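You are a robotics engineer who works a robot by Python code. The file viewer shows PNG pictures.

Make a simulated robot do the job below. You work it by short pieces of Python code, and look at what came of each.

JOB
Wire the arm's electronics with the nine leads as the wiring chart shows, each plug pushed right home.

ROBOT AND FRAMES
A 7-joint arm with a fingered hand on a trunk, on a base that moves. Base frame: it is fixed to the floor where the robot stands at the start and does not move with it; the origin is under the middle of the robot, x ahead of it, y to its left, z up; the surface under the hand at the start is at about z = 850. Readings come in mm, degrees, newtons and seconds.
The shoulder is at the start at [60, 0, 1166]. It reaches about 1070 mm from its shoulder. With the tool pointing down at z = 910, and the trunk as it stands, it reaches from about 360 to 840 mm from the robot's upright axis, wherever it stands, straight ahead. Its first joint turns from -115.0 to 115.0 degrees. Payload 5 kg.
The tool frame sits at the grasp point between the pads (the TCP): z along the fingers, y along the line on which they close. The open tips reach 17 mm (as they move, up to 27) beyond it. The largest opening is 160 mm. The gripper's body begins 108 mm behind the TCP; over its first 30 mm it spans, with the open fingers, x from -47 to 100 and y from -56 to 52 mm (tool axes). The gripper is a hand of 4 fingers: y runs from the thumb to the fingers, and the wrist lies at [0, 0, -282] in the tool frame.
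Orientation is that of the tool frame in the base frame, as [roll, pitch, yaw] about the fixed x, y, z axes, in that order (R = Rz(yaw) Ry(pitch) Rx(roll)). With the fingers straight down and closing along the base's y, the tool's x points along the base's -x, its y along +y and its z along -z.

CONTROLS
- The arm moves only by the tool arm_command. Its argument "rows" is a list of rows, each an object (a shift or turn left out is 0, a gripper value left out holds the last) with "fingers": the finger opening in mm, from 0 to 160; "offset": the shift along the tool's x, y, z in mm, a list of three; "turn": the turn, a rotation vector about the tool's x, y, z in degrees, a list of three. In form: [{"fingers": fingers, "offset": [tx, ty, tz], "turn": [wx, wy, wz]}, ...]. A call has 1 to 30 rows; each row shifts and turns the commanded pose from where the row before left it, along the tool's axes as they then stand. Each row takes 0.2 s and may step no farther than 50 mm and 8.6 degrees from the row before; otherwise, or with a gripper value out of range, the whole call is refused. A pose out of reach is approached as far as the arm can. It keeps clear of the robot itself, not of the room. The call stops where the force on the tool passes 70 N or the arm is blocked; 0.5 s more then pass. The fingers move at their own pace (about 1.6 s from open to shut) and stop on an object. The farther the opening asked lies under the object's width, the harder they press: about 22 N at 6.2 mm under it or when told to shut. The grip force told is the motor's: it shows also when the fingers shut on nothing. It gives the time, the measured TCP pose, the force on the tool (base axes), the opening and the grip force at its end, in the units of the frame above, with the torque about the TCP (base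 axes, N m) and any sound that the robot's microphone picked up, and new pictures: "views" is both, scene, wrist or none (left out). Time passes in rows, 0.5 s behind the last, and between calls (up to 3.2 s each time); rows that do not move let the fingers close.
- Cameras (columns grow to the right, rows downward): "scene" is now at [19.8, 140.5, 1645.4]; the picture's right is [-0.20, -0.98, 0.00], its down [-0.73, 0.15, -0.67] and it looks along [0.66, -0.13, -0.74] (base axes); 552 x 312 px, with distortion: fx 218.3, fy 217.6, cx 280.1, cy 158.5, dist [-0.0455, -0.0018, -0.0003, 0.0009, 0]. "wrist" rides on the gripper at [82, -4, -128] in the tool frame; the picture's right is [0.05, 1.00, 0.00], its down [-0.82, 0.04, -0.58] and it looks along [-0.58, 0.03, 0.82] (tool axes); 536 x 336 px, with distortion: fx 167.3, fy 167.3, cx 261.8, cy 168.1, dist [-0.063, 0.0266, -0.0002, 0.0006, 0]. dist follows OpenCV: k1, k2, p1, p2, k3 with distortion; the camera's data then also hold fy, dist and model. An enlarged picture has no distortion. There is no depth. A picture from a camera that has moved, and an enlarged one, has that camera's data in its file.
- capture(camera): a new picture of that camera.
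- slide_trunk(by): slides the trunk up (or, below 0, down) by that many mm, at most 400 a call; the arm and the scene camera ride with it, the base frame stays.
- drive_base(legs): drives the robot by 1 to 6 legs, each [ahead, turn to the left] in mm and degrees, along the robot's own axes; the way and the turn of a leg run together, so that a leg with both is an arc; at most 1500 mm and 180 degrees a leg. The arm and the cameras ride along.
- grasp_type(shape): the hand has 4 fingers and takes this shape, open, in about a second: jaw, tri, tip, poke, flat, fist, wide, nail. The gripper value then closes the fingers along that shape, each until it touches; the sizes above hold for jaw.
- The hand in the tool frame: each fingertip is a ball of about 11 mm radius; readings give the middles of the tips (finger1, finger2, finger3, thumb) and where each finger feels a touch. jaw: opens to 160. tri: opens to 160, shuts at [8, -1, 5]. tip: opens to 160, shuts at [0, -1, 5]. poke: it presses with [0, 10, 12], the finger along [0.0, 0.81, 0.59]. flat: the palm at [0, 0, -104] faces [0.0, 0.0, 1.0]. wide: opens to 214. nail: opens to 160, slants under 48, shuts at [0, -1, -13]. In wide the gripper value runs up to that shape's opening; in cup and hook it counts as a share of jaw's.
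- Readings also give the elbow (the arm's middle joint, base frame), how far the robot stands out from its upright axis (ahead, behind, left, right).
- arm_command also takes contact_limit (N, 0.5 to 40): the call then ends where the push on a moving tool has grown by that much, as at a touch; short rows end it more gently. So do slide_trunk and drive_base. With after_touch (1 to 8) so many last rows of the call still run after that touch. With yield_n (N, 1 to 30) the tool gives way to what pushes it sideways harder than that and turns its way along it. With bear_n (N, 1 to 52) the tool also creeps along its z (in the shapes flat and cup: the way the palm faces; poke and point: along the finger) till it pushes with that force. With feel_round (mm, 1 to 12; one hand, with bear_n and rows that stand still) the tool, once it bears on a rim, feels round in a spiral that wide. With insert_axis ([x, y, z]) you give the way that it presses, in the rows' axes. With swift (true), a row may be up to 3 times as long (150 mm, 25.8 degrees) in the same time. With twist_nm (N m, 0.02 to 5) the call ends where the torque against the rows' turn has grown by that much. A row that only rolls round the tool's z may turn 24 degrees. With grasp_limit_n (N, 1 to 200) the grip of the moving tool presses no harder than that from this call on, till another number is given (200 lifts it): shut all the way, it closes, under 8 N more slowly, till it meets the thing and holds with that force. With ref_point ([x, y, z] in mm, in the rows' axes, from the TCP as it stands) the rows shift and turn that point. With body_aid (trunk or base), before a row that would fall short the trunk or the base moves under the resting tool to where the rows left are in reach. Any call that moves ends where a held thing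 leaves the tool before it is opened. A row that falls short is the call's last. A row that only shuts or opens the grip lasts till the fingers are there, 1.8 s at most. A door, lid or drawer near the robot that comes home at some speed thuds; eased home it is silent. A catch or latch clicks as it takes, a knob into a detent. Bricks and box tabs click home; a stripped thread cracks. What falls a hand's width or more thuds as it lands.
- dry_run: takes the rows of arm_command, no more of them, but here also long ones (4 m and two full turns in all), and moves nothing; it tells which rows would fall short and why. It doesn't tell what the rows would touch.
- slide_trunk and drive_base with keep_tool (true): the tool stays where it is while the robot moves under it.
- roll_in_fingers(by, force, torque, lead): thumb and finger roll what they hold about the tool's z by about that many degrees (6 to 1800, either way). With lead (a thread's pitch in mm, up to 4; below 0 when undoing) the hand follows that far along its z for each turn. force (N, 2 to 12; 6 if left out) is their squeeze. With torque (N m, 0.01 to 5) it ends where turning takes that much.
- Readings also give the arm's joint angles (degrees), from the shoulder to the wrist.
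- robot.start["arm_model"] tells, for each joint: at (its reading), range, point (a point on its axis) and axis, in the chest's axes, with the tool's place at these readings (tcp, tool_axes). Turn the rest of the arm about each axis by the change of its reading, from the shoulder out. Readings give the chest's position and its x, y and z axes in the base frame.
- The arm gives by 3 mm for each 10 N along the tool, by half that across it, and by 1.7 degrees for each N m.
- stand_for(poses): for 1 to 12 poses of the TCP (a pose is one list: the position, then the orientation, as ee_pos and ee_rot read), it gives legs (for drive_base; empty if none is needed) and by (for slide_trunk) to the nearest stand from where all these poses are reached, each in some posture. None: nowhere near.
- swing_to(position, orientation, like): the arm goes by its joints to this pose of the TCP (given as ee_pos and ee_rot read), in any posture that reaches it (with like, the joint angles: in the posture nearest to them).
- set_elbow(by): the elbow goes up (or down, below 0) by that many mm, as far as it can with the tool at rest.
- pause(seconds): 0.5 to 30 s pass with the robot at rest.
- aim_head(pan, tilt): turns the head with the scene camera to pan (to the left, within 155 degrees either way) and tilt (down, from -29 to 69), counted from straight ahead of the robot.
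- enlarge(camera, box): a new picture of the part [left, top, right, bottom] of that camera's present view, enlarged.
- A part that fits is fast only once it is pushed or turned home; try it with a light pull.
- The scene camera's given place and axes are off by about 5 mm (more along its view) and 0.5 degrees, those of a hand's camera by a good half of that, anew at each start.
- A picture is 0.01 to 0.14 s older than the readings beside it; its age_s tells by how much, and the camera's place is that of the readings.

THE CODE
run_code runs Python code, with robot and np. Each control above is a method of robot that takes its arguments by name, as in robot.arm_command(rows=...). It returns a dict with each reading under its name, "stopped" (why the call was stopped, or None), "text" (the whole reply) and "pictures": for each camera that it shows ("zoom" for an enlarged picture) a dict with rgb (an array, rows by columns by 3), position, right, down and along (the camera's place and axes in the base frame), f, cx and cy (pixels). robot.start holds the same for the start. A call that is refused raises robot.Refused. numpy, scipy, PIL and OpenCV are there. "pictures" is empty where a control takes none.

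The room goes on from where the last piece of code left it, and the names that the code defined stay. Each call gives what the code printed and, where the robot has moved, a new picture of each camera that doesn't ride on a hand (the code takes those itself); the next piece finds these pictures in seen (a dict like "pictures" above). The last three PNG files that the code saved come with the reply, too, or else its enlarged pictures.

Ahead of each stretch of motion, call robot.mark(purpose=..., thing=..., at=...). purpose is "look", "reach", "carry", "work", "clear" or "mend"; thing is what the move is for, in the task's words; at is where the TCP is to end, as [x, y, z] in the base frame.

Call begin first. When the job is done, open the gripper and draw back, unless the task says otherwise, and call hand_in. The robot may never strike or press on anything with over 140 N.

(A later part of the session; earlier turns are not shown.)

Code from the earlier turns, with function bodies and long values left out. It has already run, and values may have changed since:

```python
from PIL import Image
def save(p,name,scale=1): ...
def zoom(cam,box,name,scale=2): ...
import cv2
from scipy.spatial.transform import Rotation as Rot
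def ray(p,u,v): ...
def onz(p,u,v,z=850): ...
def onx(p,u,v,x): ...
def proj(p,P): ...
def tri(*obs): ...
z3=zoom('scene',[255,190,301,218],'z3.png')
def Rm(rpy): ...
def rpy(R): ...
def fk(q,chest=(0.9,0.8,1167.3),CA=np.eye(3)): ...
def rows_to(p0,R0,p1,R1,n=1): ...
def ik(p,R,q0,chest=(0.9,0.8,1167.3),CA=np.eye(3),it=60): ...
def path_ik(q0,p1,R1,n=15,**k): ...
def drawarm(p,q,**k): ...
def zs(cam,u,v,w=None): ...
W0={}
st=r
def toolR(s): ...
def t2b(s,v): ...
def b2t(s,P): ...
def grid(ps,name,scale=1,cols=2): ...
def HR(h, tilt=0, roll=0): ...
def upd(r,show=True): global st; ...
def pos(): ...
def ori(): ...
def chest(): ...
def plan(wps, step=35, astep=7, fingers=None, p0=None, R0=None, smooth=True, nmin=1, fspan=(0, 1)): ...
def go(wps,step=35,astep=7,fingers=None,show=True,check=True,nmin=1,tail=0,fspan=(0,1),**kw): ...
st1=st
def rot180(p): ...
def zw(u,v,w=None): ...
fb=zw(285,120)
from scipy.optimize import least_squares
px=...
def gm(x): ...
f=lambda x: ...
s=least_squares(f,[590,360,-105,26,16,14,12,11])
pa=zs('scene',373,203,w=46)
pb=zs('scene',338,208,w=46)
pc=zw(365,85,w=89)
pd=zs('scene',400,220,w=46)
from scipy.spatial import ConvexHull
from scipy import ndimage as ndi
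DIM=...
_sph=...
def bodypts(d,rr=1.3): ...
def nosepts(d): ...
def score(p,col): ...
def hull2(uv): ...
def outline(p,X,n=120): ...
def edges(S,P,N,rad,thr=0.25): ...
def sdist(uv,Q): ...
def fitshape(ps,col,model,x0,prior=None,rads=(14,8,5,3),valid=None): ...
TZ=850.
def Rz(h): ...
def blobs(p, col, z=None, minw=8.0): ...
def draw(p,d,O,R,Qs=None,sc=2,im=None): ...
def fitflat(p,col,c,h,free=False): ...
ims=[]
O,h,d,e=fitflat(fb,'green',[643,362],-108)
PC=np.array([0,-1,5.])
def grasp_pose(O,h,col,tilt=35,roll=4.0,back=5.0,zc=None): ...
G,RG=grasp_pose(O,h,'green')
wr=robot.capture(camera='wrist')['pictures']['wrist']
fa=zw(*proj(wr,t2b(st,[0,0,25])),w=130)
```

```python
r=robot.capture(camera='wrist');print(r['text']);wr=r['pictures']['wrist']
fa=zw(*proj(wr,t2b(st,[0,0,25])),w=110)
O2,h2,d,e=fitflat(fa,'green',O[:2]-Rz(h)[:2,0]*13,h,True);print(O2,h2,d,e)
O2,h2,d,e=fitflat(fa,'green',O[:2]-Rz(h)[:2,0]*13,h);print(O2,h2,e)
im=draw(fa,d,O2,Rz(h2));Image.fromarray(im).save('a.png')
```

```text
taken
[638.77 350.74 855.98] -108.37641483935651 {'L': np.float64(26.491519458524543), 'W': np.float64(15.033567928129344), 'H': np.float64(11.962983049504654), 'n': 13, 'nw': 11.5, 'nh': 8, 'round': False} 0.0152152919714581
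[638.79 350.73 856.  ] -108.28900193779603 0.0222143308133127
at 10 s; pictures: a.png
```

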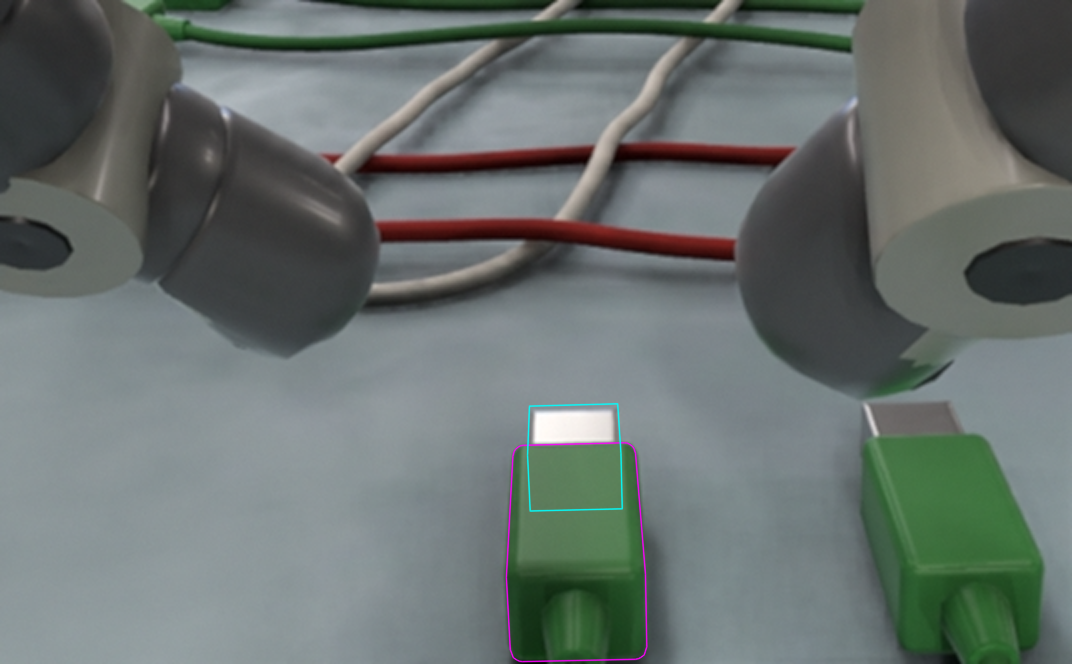

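```python
r=upd(robot.pause(seconds=0.5))
fa=zw(*proj(wr,t2b(st,[0,0,15])),w=130)
im=cv2.resize(fa['rgb'],None,fx=2,fy=2,interpolation=cv2.INTER_CUBIC)
def drawballs(im,p,s,sc=2,off=(0,0,0)):
    for i in (1,3):
        V=hull2(proj(p,t2b(s,np.array(s['fingertips'][i])+off+11*_sph)));cv2.polylines(im,[np.round(((V+.5)*sc-.5)*16).astype(np.int32)],True,(255,255,0),1,cv2.LINE_AA,4)
    return im
Image.fromarray(drawballs(im,fa,st)).save('a.png')
print(b2t(st,fa['position']))
```

```text
| t=10.1 ee_pos=[650.7, 378.5, 905.9] ee_rot=[175.0, 34.9, 67.6] contact_force=[0.6, -0.4, 0.4] moment=[0.02, -0.03, 0.0] gripper_width=26.8 finger_force=0.1 fingertips=[[30.6, 122.0, -12.4], [0.3, 17.8, 3.9], [-30.7, 122.3, -12.3], [0.2, -26.1, 3.5]] joint angles=[-40.9, 68.5, 12.1, 47.8, -67.3, 119.3, 33.7]
    {'mean force': [-0.6, -0.44, 0.12]}
[  80.95   -3.33 -129.07]
at 10 s; pictures: scene, a.png
```

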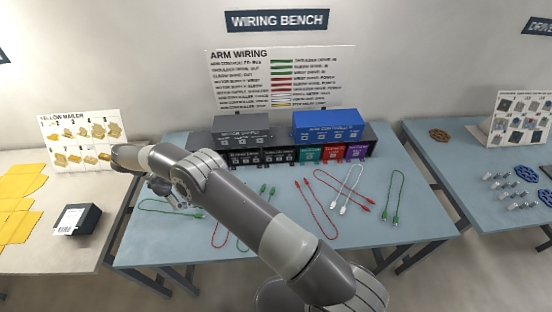

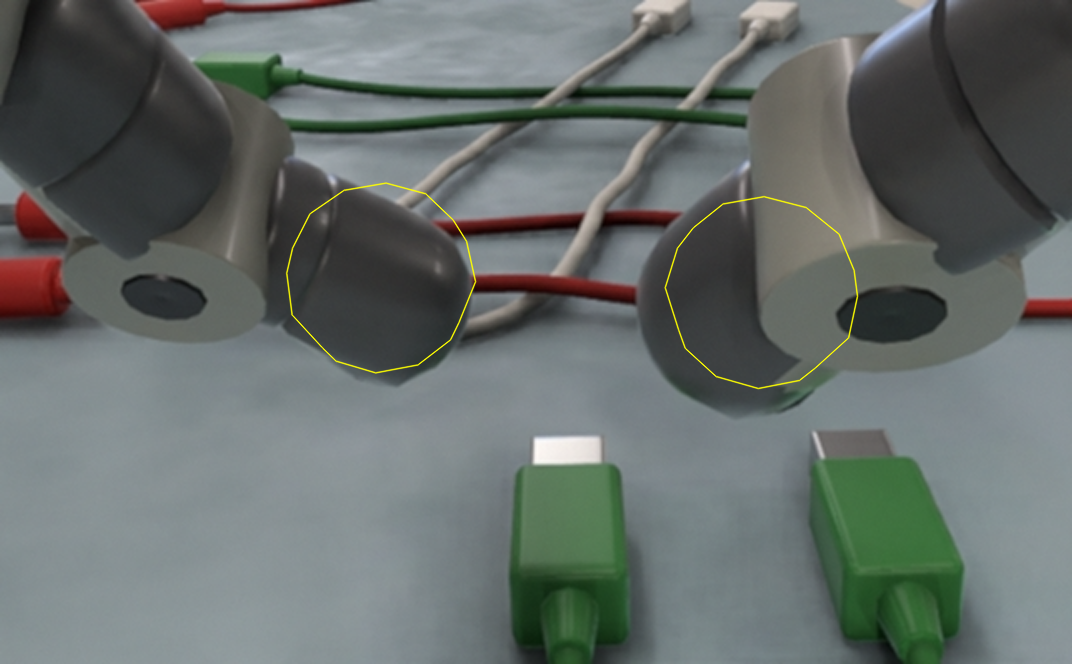

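```python
r=upd(robot.pause(seconds=0.6))
fa=zw(*proj(wr,t2b(st,[0,0,15])),w=130)
im=cv2.resize(fa['rgb'],None,fx=2,fy=2,interpolation=cv2.INTER_CUBIC)
def drawballs(im,p,s,sc=2,off=(0,0,0)):
    for i,rad in ((1,11),(3,13)):
        V=hull2(proj(p,t2b(s,np.array(s['fingertips'][i])+off+rad*_sph)));cv2.polylines(im,[np.round(((V+.5)*sc-.5)*16).astype(np.int32)],True,(255,255,0),1,cv2.LINE_AA,4)
    return im
Image.fromarray(drawballs(im,fa,st)).save('a.png')
print(b2t(st,fa['position']),fa['right']@ori(),fa['along']@ori())
print(t2b(st,st['fingertips']))
```

```text
| t=10.7 ee_pos=[650.7, 378.5, 905.9] ee_rot=[175.0, 34.9, 67.6] contact_force=[-0.4, 0.2, -0.4] moment=[0.0, -0.03, 0.01] gripper_width=27.9 finger_force=0.1 fingertips=[[30.6, 122.0, -12.4], [-0.1, 24.1, 6.3], [-30.7, 122.3, -12.3], [0.6, -27.2, 4.1]] joint angles=[-40.9, 68.5, 12.1, 47.8, -67.3, 119.3, 33.7]
    {'mean force': [0.24, -0.13, 0.24]}
[  81.01   -3.34 -128.99] [-0.05 -1.   -0.  ] [-0.57  0.03  0.82]
[[776.64 367.96 907.24]
 [672.46 366.86 902.53]
 [757.75 321.32 942.26]
 [624.76 385.73 900.26]]
at 11 s; pictures: scene, a.png
```

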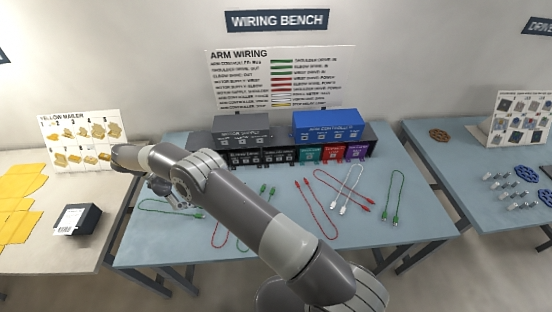

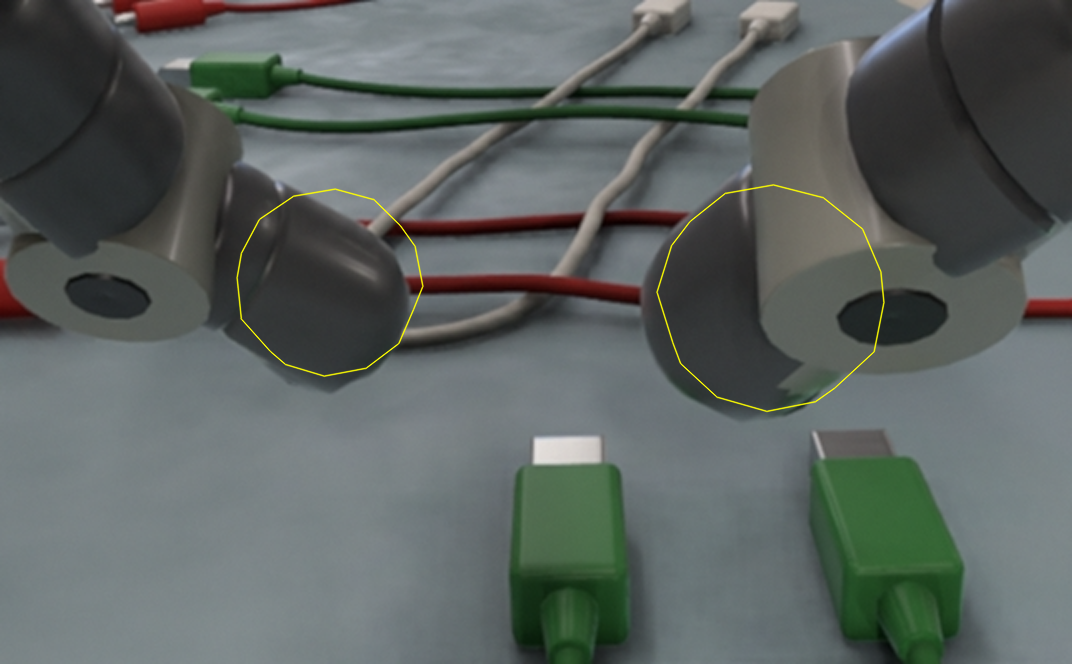

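```python
CAMOFF=np.array([0,-1.6,0.])
def fixw(p,s=None):
    s=st if s is None else s
    q=dict(p);q['position']=np.array(p['position'])+toolR(s)@CAMOFF;return q
def zwp(P,w=None):
    # corrected, upright wrist enlargement around base point P
    base=dict(WCAM);R=ori();base['position']=t2b(st,WCAM['position'])
    for k in('right','down','along'):base[k]=R@WCAM[k]
    return fixw(zw(*proj(base,P),w=w))
def wfull(): return fixw(rot180(robot.capture(camera='wrist')['pictures']['wrist']))
wr=robot.capture(camera='wrist')['pictures']['wrist']
WCAM={k:v for k,v in wr.items() if k!='rgb'};WCAM['position']=b2t(st,wr['position'])+CAMOFF
for k in('right','down','along'):WCAM[k]=np.array(wr[k])@ori()
def ontx(p,u,v,x):
    o,d=ray(p,u,v);o=b2t(st,o);d=d@ori();return o+d*(x-o[0])/d[0]
fx=fixw(fa);wf=wfull()
print('thumb DIP',ontx(fx,892/2,316/2,13),ontx(fx,880/2,372/2,13),ontx(fx,1025/2,305/2,13))
print('finger DIP',ontx(fx,107/2,296/2,11),ontx(fx,125/2,341/2,11),ontx(fx,208/2,300/2,11))
print('thumb PIP',ontx(wf,768/2,312/2,14),'finger PIP',ontx(wf,365/2,296/2,12),'F+',ontx(wf,203/2,346/2,42),ontx(wf,205/2,393/2,41))
fy=zwp([765,390,856],w=130)
ims=None
for c,hh in blobs(fy,'yellow'):
    Oy,hy,d,e=fitflat(fy,'yellow',c,hh);print(Oy,hy,e);ims=draw(fy,d,Oy,Rz(hy),sc=1,im=ims)
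O2,h2,d,e=fitflat(fx,'green',O[:2]-Rz(h)[:2,0]*13,h);print(O2,h2,e)
O3,h3,d,e=fitflat(fx,'green',[602,375],h);print(O3,h3,e)
s_=zs('scene',172,198,w=60)
grid([wf,ims,s_],'a.png',1.4)
```

```text
thumb DIP [ 13.   -37.59 -13.74] [ 13.   -38.93  -2.02] [ 13.   -49.62 -16.96]
finger DIP [11.   42.83 -7.13] [11.   43.33  2.68] [11.   32.09 -7.26]
thumb PIP [ 14.   -70.19 -50.45] finger PIP [ 12.    58.02 -47.84] F+ [ 42.    81.97 -61.89] [ 41.   111.42 -29.05]
[768.96 372.9  856.1 ] -142.9535264813517 0.0046478872863104925
[743.47 407.02 856.1 ] -143.51061001933917 0.4809758937386164
[637.32 351.32 856.  ] -108.28398978830039 0.010708847823821088
[596.94 364.91 856.  ] -108.75265291517168 0.08874839242702137
at 11 s; pictures: a.png
```

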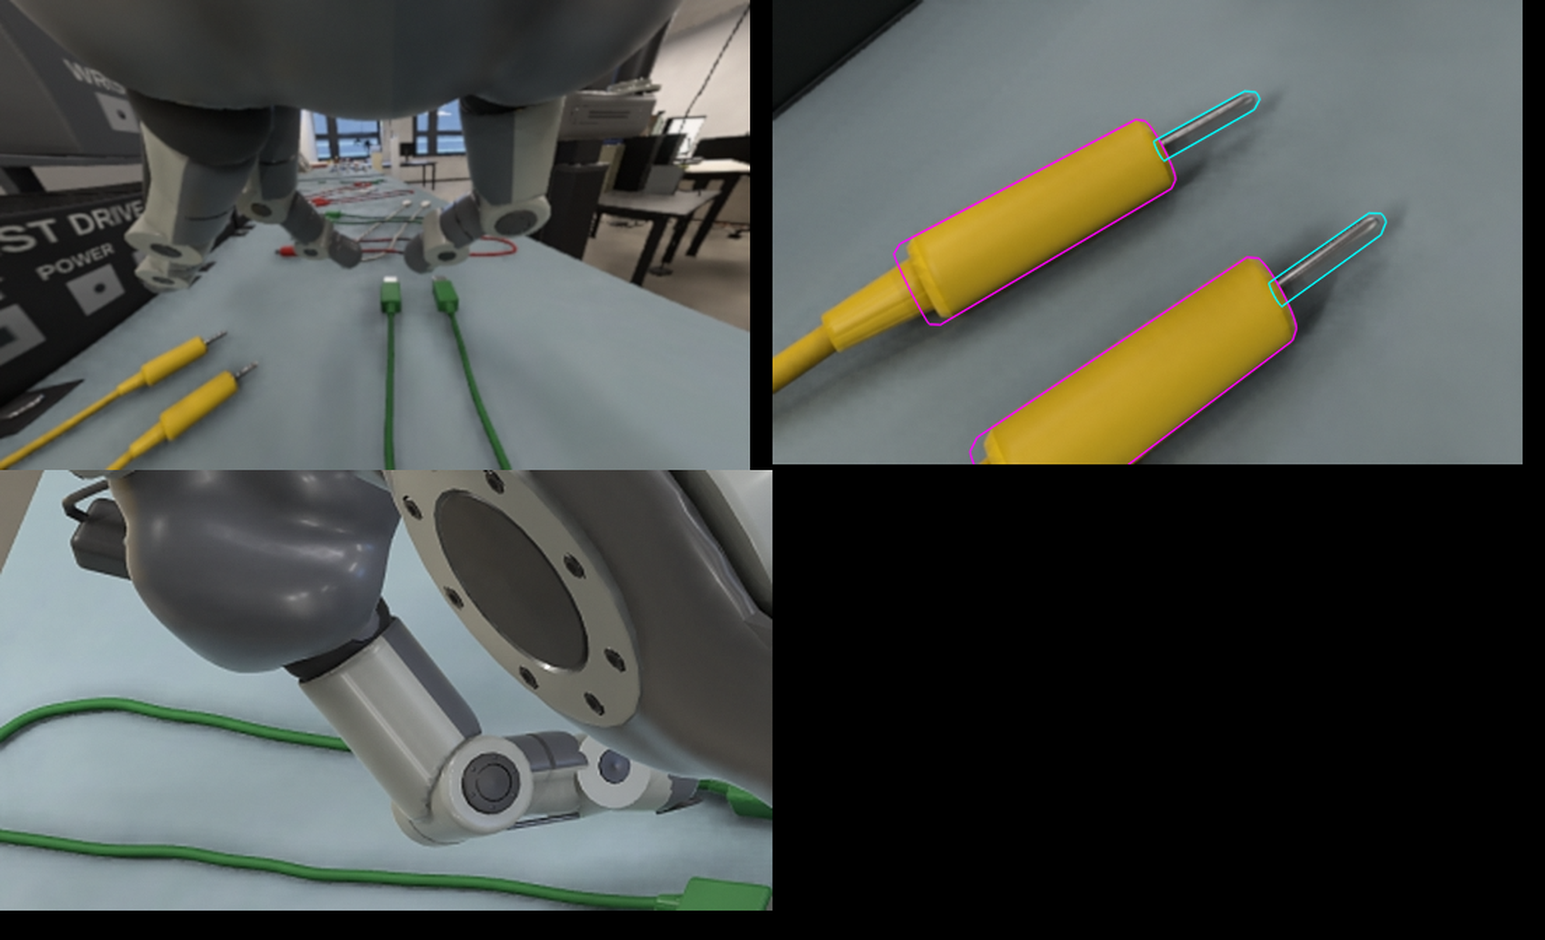

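```python
DIM['green'].update(L=26.6);DIM['yellow'].update(L=26.6,W=11.8,H=11.8,n=13.5)
PC=np.array([0,-0.6,5.])
TH=np.array([0,-26.5,4.1])
def grasp_pose(O,h,col,tilt=33,roll=2.5,back=4.5,clear=0.3):
    R=HR(h,tilt,roll);c=O+Rz(h)[:,0]*(-(DIM[col]['L']-back))
    # contact line lies at the plug's upper edge: centre it sideways
    p=c-R@PC;p[2]=TZ+13+clear-(R@TH)[2]
    return p,R
G,RG=grasp_pose(O2,h2,'green',tilt=30,roll=2.6,back=5)
print(G,G+RG@np.array([30.6,122,-12.4]))
r=go([(G+[0,0,4],RG)],step=15,fingers=25)
fa=zwp(t2b(st,[0,0,8]),w=90)
Of,hf,d,e=fitflat(fa,'green',O2[:2]-Rz(h2)[:2,0]*13,h2,True);print(Of,hf,d,e)
Image.fromarray(drawballs(draw(fa,d,Of,Rz(hf)),fa,st)).save('a.png')
```

```text
[645.27 374.08 868.05] [771.44 366.83 869.03]
| t=12.0 ee_pos=[643.3, 375.0, 874.2] ee_rot=[177.1, 29.9, 70.1] contact_force=[-0.7, -0.5, -0.3] moment=[-0.01, 0.04, -0.03] gripper_width=25.6 finger_force=0.0 fingertips=[[30.0, 123.1, -14.0], [0.8, 23.2, 6.5], [-29.4, 124.3, -13.6], [-0.3, -24.8, 4.2]] joint angles=[-37.1, 65.8, 16.8, 57.7, -62.0, 105.2, 43.0]
    {"joints allow a turn about the tool's z of": [200.0, -210.0]}
[636.96 350.64 855.91] -108.50997910702897 {'L': np.float64(26.86169820583344), 'W': np.float64(14.966946201493652), 'H': np.float64(11.818492080569936), 'n': 13, 'nw': 11.5, 'nh': 8, 'round': False} 0.013130719299880411
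at 12 s; pictures: scene, a.png
```

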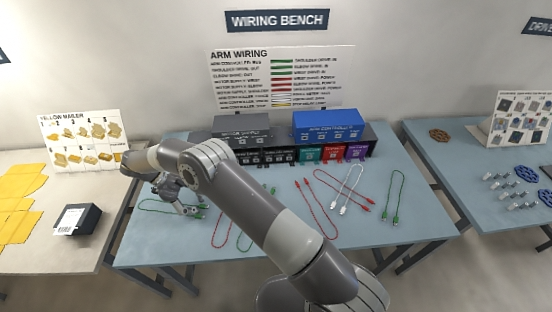

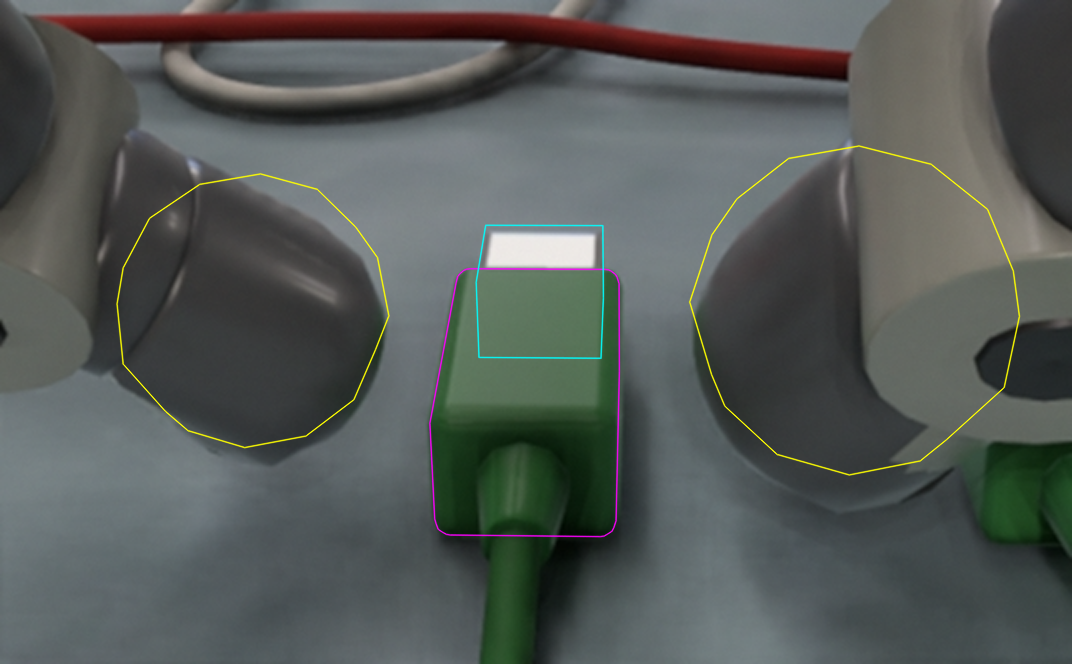

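```python
p_=robot.start['pictures']['wrist'];s_=robot.start
MP=b2t(s_,p_['position']);MR=toolR(s_).T@np.c_[p_['right'],p_['down'],p_['along']]
print(MP,WCAM['position']-CAMOFF);print(np.round(MR,4));print(np.round(np.c_[WCAM['right'],WCAM['down'],WCAM['along']],4))
MP=(MP+WCAM['position']-CAMOFF)/2;MR=Rot.from_matrix([MR,np.c_[WCAM['right'],WCAM['down'],WCAM['along']]]).mean().as_matrix()
def tool_of(p):
    R=Rot.from_matrix(np.c_[p['right'],p['down'],p['along']]@MR.T).as_matrix();return np.array(p['position'])-R@MP,R
def sync():
    global st
    p=robot.capture(camera='wrist')['pictures']['wrist'];t,R=tool_of(p)
    st=dict(st);st['ee_pos']=list(t);st['ee_rot']=list(rpy(R));return fixw(rot180(p))
wf=sync();print(pos(),st['ee_rot'],G+[0,0,4],rpy(RG))
G,RG=grasp_pose(Of,hf,'green',tilt=30,roll=2.6,back=5);print(G)
fa=zwp(t2b(st,[0,0,8]),w=90)
Image.fromarray(drawballs(draw(fa,d,Of,Rz(hf)),fa,st)).save('a.png')
```

```text
[  81.3    -4.13 -129.39] [  81.01   -3.34 -128.99]
[[ 0.05 -0.82 -0.58]
 [ 1.    0.04  0.03]
 [-0.   -0.58  0.82]]
[[ 0.05 -0.82 -0.57]
 [ 1.    0.04  0.03]
 [ 0.   -0.58  0.82]]
[643.96 374.46 873.28] [np.float64(177.040759074914), np.float64(30.07183406816874), np.float64(70.03921895675569)] [645.27 374.08 872.05] [177.    29.97  70.22]
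[645.   373.36 868.05]
at 12 s; pictures: a.png
```

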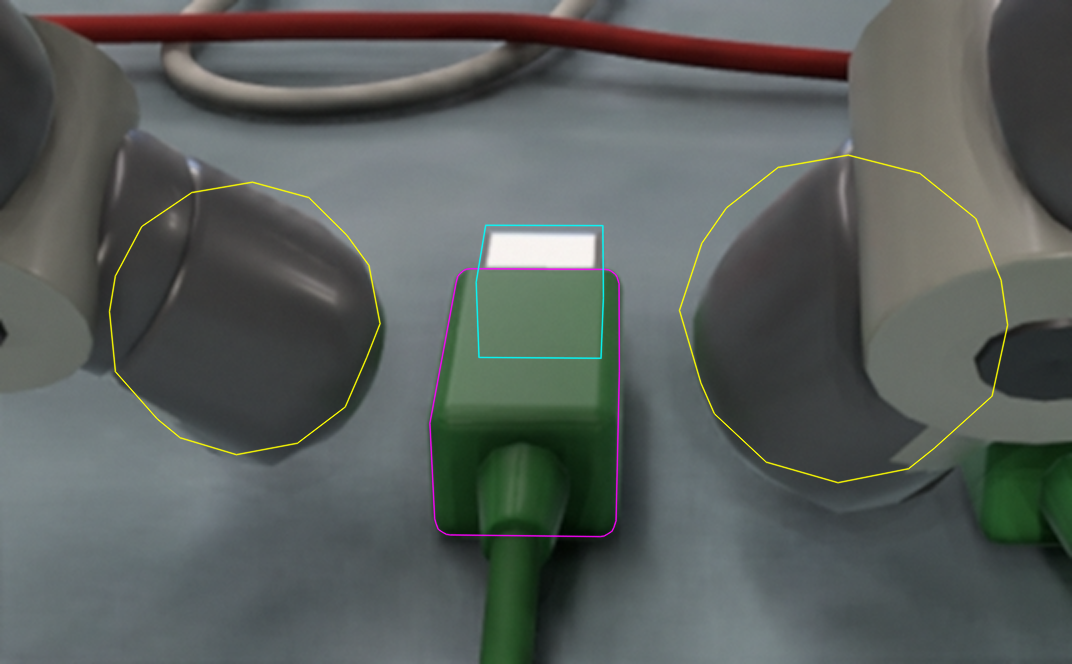

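```python
r=go([(G+[0,0,1.5],RG),(G+[0,0,-4],RG)],step=1.0,contact_limit=1.5,check=False)
print(r['text'])
print(t2b(st,st['fingertips']))
fa=zwp(t2b(st,[0,0,8]),w=90)
Of,hf,d,e=fitflat(fa,'green',O2[:2]-Rz(h2)[:2,0]*13,h2,True);print(Of,hf,d,e)
Image.fromarray(drawballs(draw(fa,d,Of,Rz(hf)),fa,st)).save('a.png')
```

```text
| t=13.2 ee_pos=[644.0, 373.6, 871.3] ee_rot=[177.3, 29.8, 70.1] contact_force=[-0.6, 0.1, 1.3] moment=[0.03, -0.01, -0.02] gripper_width=25.6 finger_force=0.1 fingertips=[[30.0, 123.1, -14.0], [0.8, 23.2, 6.5], [-29.4, 124.3, -13.6], [-0.3, -24.8, 4.2]] joint angles=[-36.9, 65.9, 16.8, 57.8, -61.9, 104.9, 43.1]
    {'stopped': "stopped in row 4: the force on the tool changed by as much as was asked; the commanded pose now lies on the row's line, as far along as the tool got", 'touch': [None, None, None, [7.7, -29.3, 18.0]], "joints allow a turn about the tool's z of": [200.0, -210.0], 'stopped in row 4': "the force on the tool changed by as much as was asked; the commanded pose now lies on the row's line, as far along as the tool got"}
t: 13.2
ee_pos: [644.0, 373.6, 871.3]
ee_rot: [177.3, 29.8, 70.1]
contact_force: [-0.6, 0.1, 1.3]
moment: [0.03, -0.01, -0.02]
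gripper_width: 25.6
finger_force: 0.1
shape: tip
fingertips: [[30.0, 123.1, -14.0], [0.8, 23.2, 6.5], [-29.4, 124.3, -13.6], [-0.3, -24.8, 4.2]]
touch: [-, -, -, [7.7, -29.3, 18.0]]
joint angles: [-36.9, 65.9, 16.8, 57.8, -61.9, 104.9, 43.1]
elbow: [459.3, 232.5, 1290.4]
joints allow a turn about the tool's z of: [200.0, -210.0]
trunk travel left (down, up): [-775.0, 215.0]
robot x, y, heading: [108.6, 1.5, 0.1]
stands out: [679.0, 302.0, 575.0, 345.0]
chest position: [111.3, -0.0, 1165.8]
chest axes: [[1.0, 0.001, 0.0], [-0.001, 1.0, -0.0002], [0.0, 0.0002, 1.0]]
head pan, tilt: [-11.5, 47.7]
stopped in row 4: the force on the tool changed by as much as was asked; the commanded pose now lies on the row's line, as far along as the tool got
[[771.21 365.69 873.56]
 [665.4  363.74 866.22]
 [754.75 316.65 902.78]
 [619.9  379.21 866.79]]
[636.58 350.62 856.02] -108.44607005291526 {'L': np.float64(26.627888823157615), 'W': np.float64(15.074986296636986), 'H': np.float64(12.049039512969548), 'n': 13, 'nw': 11.5, 'nh': 8, 'round': False} 0.0252749242074799
at 13 s; pictures: scene, a.png
```

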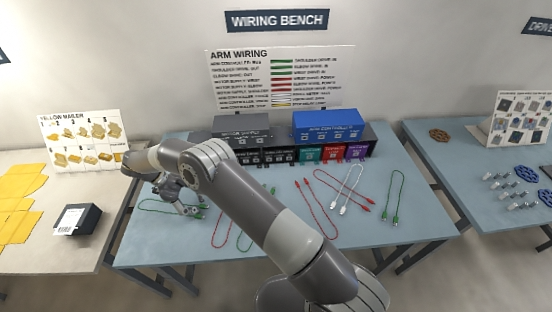

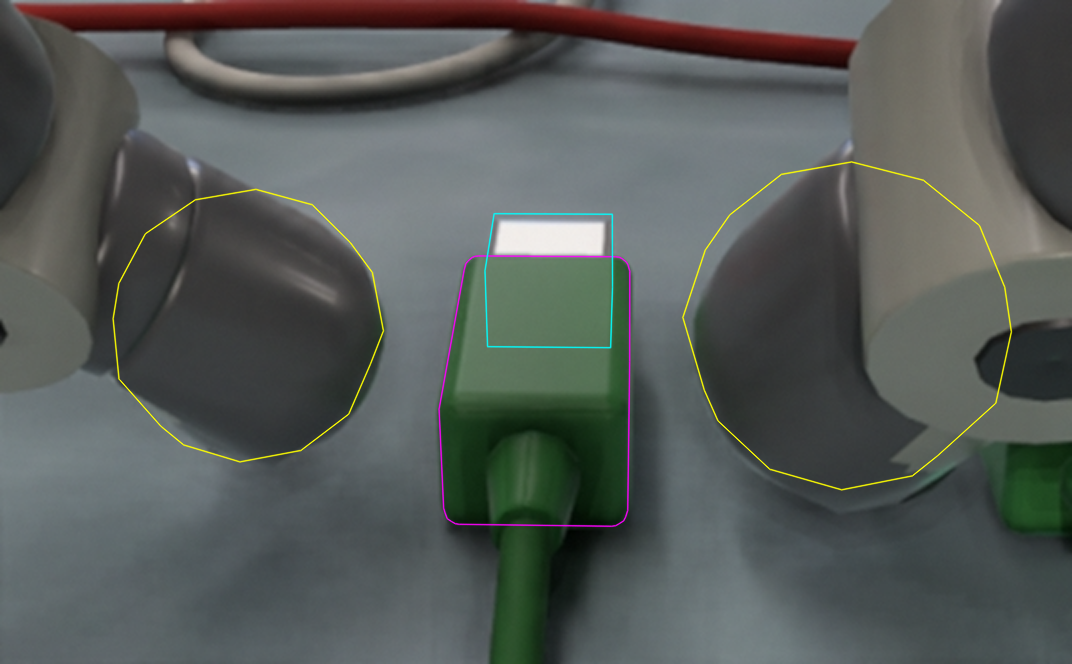

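```python
TZ=850.5
r=upd(robot.arm_command(rows=[dict(fingers=0),dict(),dict()],grasp_limit_n=15))
print(t2b(st,st['fingertips']))
fa=zwp(t2b(st,[0,0,8]),w=90)
Image.fromarray(drawballs(draw(fa,d,Of,Rz(hf)),fa,st)).save('a.png')
```

```text
| t=15.1 ee_pos=[644.1, 374.1, 871.6] ee_rot=[177.0, 29.9, 70.1] contact_force=[-0.4, -0.2, 0.8] moment=[0.01, -0.01, -0.01] gripper_width=10.1 finger_force=4.4 fingertips=[[30.6, 112.5, -4.7], [-0.1, 15.0, 6.0], [-29.9, 114.9, -6.1], [0.5, -17.5, 3.7]] joint angles=[-37.0, 65.9, 16.8, 57.8, -62.0, 104.8, 43.2]
    {'mean force': [-0.21, 0.22, 0.9], 'touch': [None, [2.0, 7.5, 9.4], None, [1.8, -8.1, 8.5]], "joints allow a turn about the tool's z of": [200.0, -210.0]}
[[760.33 365.85 865.52]
 [657.57 366.37 867.14]
 [744.92 316.45 897.  ]
 [627.21 378.23 867.35]]
at 15 s; pictures: scene, a.png
```

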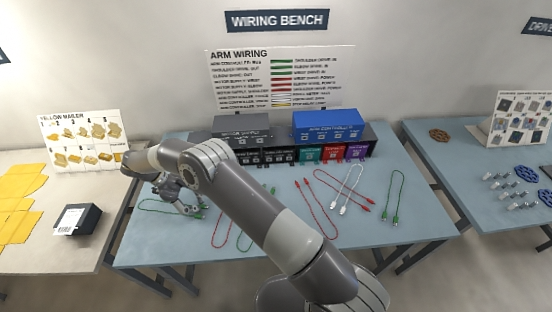

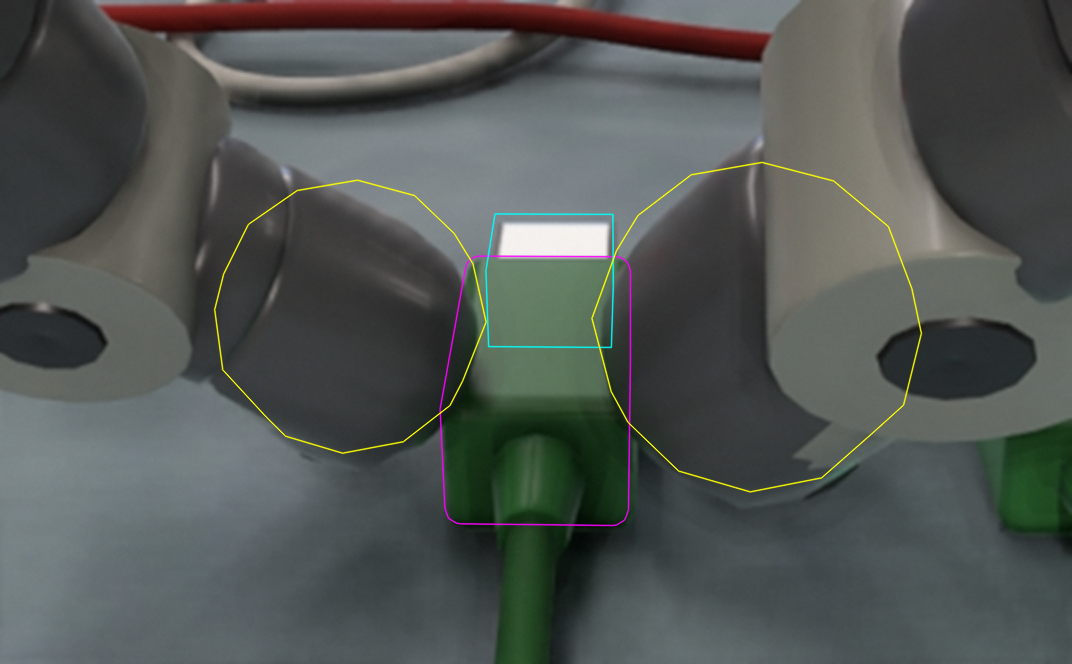

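```python
robot.mark(purpose='carry',thing='first green plug to WRIST DRIVE IN',at=[800,275,890])
r=upd(robot.arm_command(rows=[dict(),dict()]))
r=go([(pos()+[0,0,20],None)],step=5,check=False)
fa=zwp(t2b(st,[0,0,8]),w=90)
Image.fromarray(drawballs(draw(fa,d,Of,Rz(hf)),fa,st)).save('a.png')
```

```text
| t=16.0 ee_pos=[644.1, 374.0, 871.6] ee_rot=[177.1, 29.7, 70.2] contact_force=[-0.1, 0.7, 1.4] moment=[-0.02, 0.01, -0.03] gripper_width=10.1 finger_force=4.6 fingertips=[[30.0, 114.6, -6.2], [-0.1, 15.0, 6.0], [-30.1, 115.9, -7.0], [0.5, -17.5, 3.7]] joint angles=[-37.0, 65.9, 16.8, 57.7, -62.0, 104.9, 43.1]
    {'mean force': [0.14, 0.02, 1.38], 'touch': [None, [2.3, 7.5, 9.0], None, [1.8, -8.2, 8.4]], "joints allow a turn about the tool's z of": [200.0, -210.0]}
| t=17.5 ee_pos=[645.3, 373.0, 891.1] ee_rot=[177.1, 29.7, 70.2] contact_force=[-0.7, 0.5, -1.1] moment=[-0.01, 0.01, 0.04] gripper_width=4.9 finger_force=7.0 fingertips=[[29.8, 105.9, -1.1], [0.9, 10.7, 6.0], [-30.0, 106.7, -0.3], [0.3, -13.5, 2.9]] joint angles=[-37.1, 64.0, 16.4, 58.3, -62.0, 106.5, 41.8]
    {'touch': [None, [0.9, 8.8, 17.1], None, [1.8, -4.7, 9.0]], "joints allow a turn about the tool's z of": [140.0, -210.0]}
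at 17 s; pictures: scene, a.png
```

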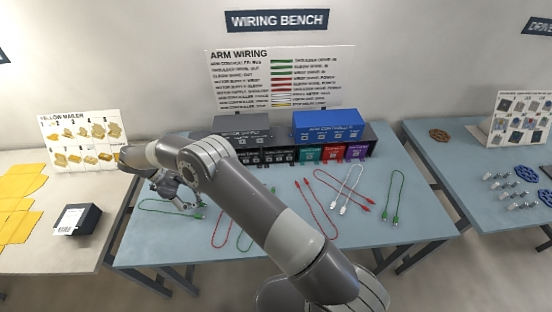

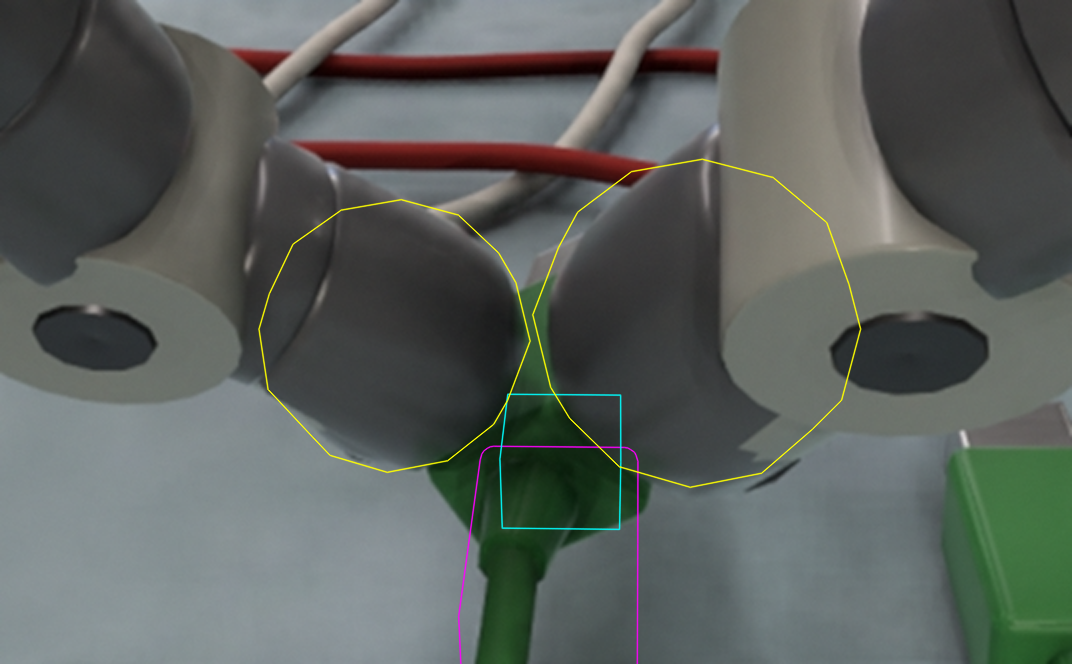

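```python
robot.mark(purpose='mend',thing='green plug that rolled in the tip pinch: set it down',at=[644,374,874])
r=go([(pos()+[-1,1,-16],None)],step=4,check=False,contact_limit=2.5)
r=upd(robot.arm_command(rows=[dict(fingers=24)]))
r=go([(pos()+[0,0,22],HR(-108.4,20,3.5))],step=10,check=False)
upd(robot.grasp_type(shape='nail'))
r=upd(robot.arm_command(rows=[dict(fingers=24),dict()]))
wf=sync()
fa=zwp([642,365,862],w=110)
Of,hf,d,e=fitflat(fa,'green',O2[:2]-Rz(h2)[:2,0]*13,h2);print(Of,hf,e)
Image.fromarray(drawballs(draw(fa,d,Of,Rz(hf)),fa,st)).save('a.png')
```

```text
| t=19.4 ee_pos=[644.2, 375.0, 875.9] ee_rot=[177.1, 29.8, 70.2] contact_force=[-1.0, -0.2, 0.4] moment=[0.03, -0.02, 0.02] gripper_width=4.3 finger_force=6.5 fingertips=[[29.9, 94.6, 4.1], [0.9, 10.7, 6.0], [-29.7, 95.0, 4.6], [0.3, -13.5, 2.9]] joint angles=[-37.3, 65.5, 16.3, 57.7, -61.7, 105.4, 42.6]
    {'stopped': "stopped in row 6: the force on the tool changed by as much as was asked; the commanded pose now lies on the row's line, as far along as the tool got", 'touch': [None, [0.8, 9.6, 18.3], None, [2.7, -4.3, 8.4]], "joints allow a turn about the tool's z of": [200.0, -210.0], 'stopped in row 6': "the force on the tool changed by as much as was asked; the commanded pose now lies on the row's line, as far along as the tool got"}
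| t=20.9 ee_pos=[644.3, 375.0, 875.6] ee_rot=[177.1, 29.7, 70.2] contact_force=[-1.2, 0.1, -0.1] moment=[-0.03, 0.0, 0.02] gripper_width=24.5 finger_force=0.1 fingertips=[[29.9, 124.9, -14.3], [-0.2, 23.6, 6.3], [-29.5, 118.5, -9.9], [0.5, -24.3, 4.0]] joint angles=[-37.3, 65.5, 16.4, 57.7, -61.7, 105.4, 42.7]
    {'mean force': [-0.02, 0.2, 0.26], "joints allow a turn about the tool's z of": [200.0, -210.0]}
| t=22.1 ee_pos=[642.7, 375.2, 898.4] ee_rot=[176.5, 20.2, 70.5] contact_force=[-0.8, -0.5, 0.0] moment=[0.0, 0.03, 0.01] gripper_width=24.6 finger_force=0.1 fingertips=[[30.0, 124.4, -14.8], [-0.2, 23.6, 6.3], [-29.9, 124.9, -15.5], [0.5, -24.3, 4.0]] joint angles=[-31.6, 56.2, 21.3, 71.5, -56.4, 89.7, 52.2]
    {"joints allow a turn about the tool's z of": [200.0, -230.0]}
| t=23.0 ee_pos=[642.9, 375.0, 898.3] ee_rot=[176.5, 20.3, 70.5] contact_force=[0.6, -0.2, 1.0] moment=[-0.04, -0.02, -0.01] gripper_width=159.8 finger_force=0.1 fingertips=[[30.0, 124.4, -14.8], [-0.3, 88.6, 6.6], [-29.9, 124.9, -15.5], [0.1, -88.5, 5.7]] joint angles=[-31.6, 56.2, 21.3, 71.3, -56.4, 89.8, 52.1]
| t=26.3 ee_pos=[642.9, 375.0, 898.3] ee_rot=[176.5, 20.3, 70.5] contact_force=[-0.1, 0.7, -0.3] moment=[-0.01, 0.01, -0.02] gripper_width=24.0 finger_force=0.1 fingertips=[[30.0, 123.6, -13.5], [-0.1, 21.9, -12.7], [-29.9, 123.7, -15.1], [-0.2, -24.4, -14.3]] joint angles=[-31.6, 56.2, 21.3, 71.3, -56.4, 89.8, 52.1]
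    {'mean force': [-0.02, -0.07, 0.04], "joints allow a turn about the tool's z of": [200.0, -230.0]}
[632.61 353.77 856.5 ] -114.15288993133522 0.38990483955348054
at 26 s; pictures: scene, a.png
```

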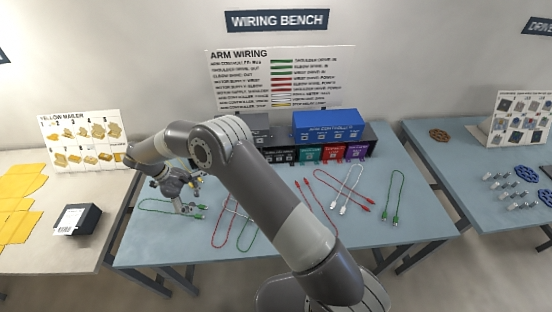

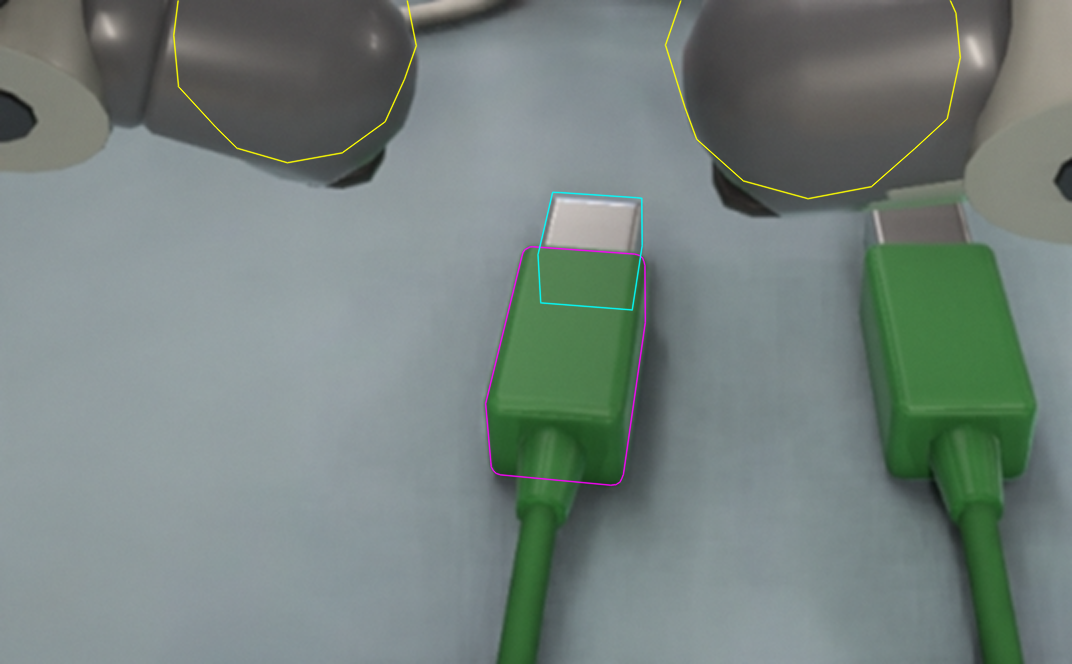

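```python
PC=np.array([0,-0.6,-13.3]); NAIL=np.array([8,-17,-0.3])
def grasp_pose(O,h,col,tilt=20,roll=3.5,back=4,clear=0.0):
    R=HR(h,tilt,roll);c=O+Rz(h)[:,0]*(-(DIM[col]['L']-back))
    p=c-R@PC;p[2]=TZ+clear-(R@NAIL)[2]
    return p,R
Og,hg,d,e=fitflat(fa,'green',[602,377],-108.7);print(Og,hg,e)
G,RG=grasp_pose(Og,hg,'green');print(G)
robot.mark(purpose='reach',thing='first plug of the green lead for WRIST DRIVE IN',at=[float(x) for x in G])
r=go([(G+[0,0,20],RG),(G+[0,0,6],RG)],step=14,fingers=22,tail=1)
sync()
fa=zwp(t2b(st,[0,0,-5]),w=120)
Og,hg,d,e=fitflat(fa,'green',Og[:2]-Rz(hg)[:2,0]*13,hg);print(Og,hg,e)
G,RG=grasp_pose(Og,hg,'green');print(G,pos())
Image.fromarray(drawballs(draw(fa,d,Og,Rz(hg)),fa,st)).save('a.png')
```

```text
[595.58 364.78 856.5 ] -108.78802990391328 0.5514051444322234
[602.69 381.43 853.99]
| t=28.1 ee_pos=[605.8, 381.2, 860.8] ee_rot=[175.9, 19.5, 69.8] contact_force=[1.2, -0.5, 0.7] moment=[-0.01, -0.01, -0.01] gripper_width=23.1 finger_force=0.1 fingertips=[[30.1, 124.9, -15.0], [0.1, 20.9, -12.4], [-29.9, 123.7, -15.1], [-0.5, -23.6, -14.1]] joint angles=[-32.9, 56.2, 22.1, 78.4, -54.5, 81.6, 61.4]
    {"joints allow a turn about the tool's z of": [190.0, -240.0]}
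[593.36 368.66 856.5 ] -107.92265427245384 0.46653380649291876
[600.22 385.42 853.99] [604.61 382.56 859.71]
at 28 s; pictures: scene, a.png
```

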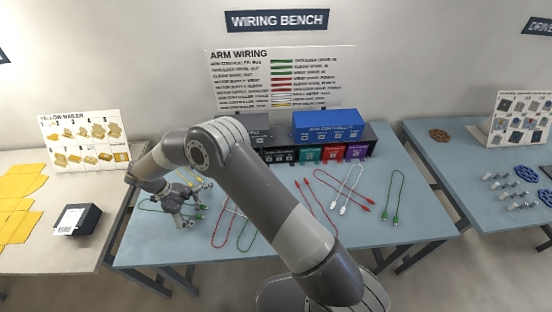

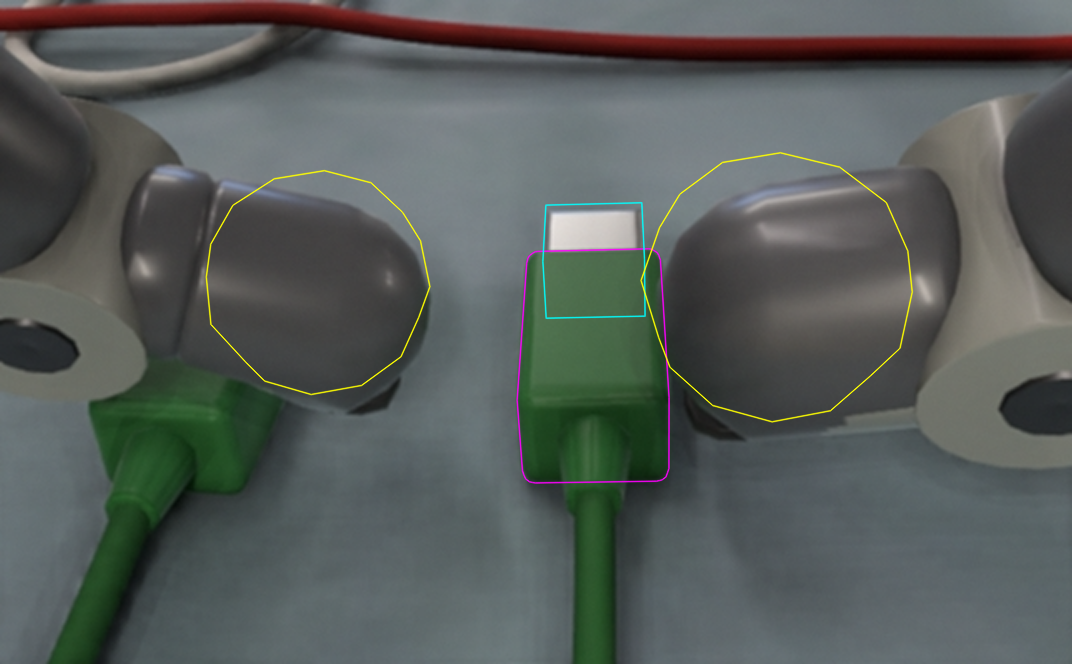

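```python
TZ=850.1
for k in range(2):
    sync();fa=zwp(t2b(st,[0,0,-5]),w=120)
    Og,hg,d,e=fitflat(fa,'green',Og[:2]-Rz(hg)[:2,0]*13,hg,True);print(pos(),Og,hg,[round(d[k],2) for k in 'LWH'],e)
print(fa['position'],fa['age_s'])
```

```text
[604.61 382.56 859.71] [593.13 367.44 855.81] -107.62189545930269 [np.float64(27.17), np.float64(14.92), np.float64(11.42)] 0.05921650417533897
[604.61 382.56 859.71] [593.14 367.39 855.79] -107.55524665307156 [np.float64(27.23), np.float64(14.9), np.float64(11.39)] 0.039908100517678236
[632.69 499.62 953.59] 0.046
at 28 s; pictures: 104_zoom.png, 106_zoom.png
```

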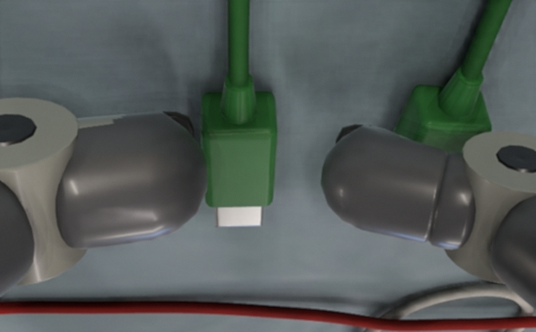

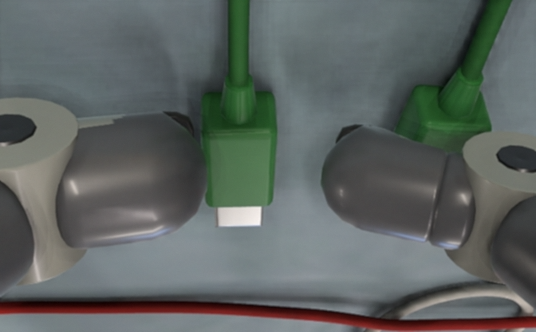

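```python
G,RG=grasp_pose(Og,hg,'green');print(G)
r=go([(G+[0,0,3],RG),(G+[0,0,-3],RG)],step=1.2,contact_limit=3,check=False)
def touches(): return [None if t is None else t2b(st,t) for t in st.get('touch',[None]*4)]
print(touches())
fa=zwp(t2b(st,[0,0,-5]),w=120)
Image.fromarray(drawballs(draw(fa,DIM['green'],Og,Rz(hg)),fa,st)).save('a.png')
```

```text
[599.89 384.19 853.59]
| t=30.6 ee_pos=[599.5, 383.0, 854.1] ee_rot=[176.4, 20.1, 71.5] contact_force=[-0.2, 0.3, 2.1] moment=[-0.06, -0.09, 0.01] gripper_width=22.5 finger_force=0.1 fingertips=[[30.1, 124.9, -15.0], [0.1, 20.9, -12.4], [-29.9, 123.7, -15.1], [-0.5, -23.6, -14.1]] joint angles=[-33.5, 56.7, 22.0, 78.5, -54.8, 81.6, 60.7]
    {'stopped': "stopped in row 10: the force on the tool changed by as much as was asked; the commanded pose now lies on the row's line, as far along as the tool got", 'touch': [None, [2.7, 38.6, -6.9], None, None], "joints allow a turn about the tool's z of": [190.0, -240.0], 'stopped in row 10': "the force on the tool changed by as much as was asked; the commanded pose now lies on the row's line, as far along as the tool got"}
[None, array([637.44, 376.35, 861.92]), None, None]
at 31 s; pictures: scene, a.png
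```

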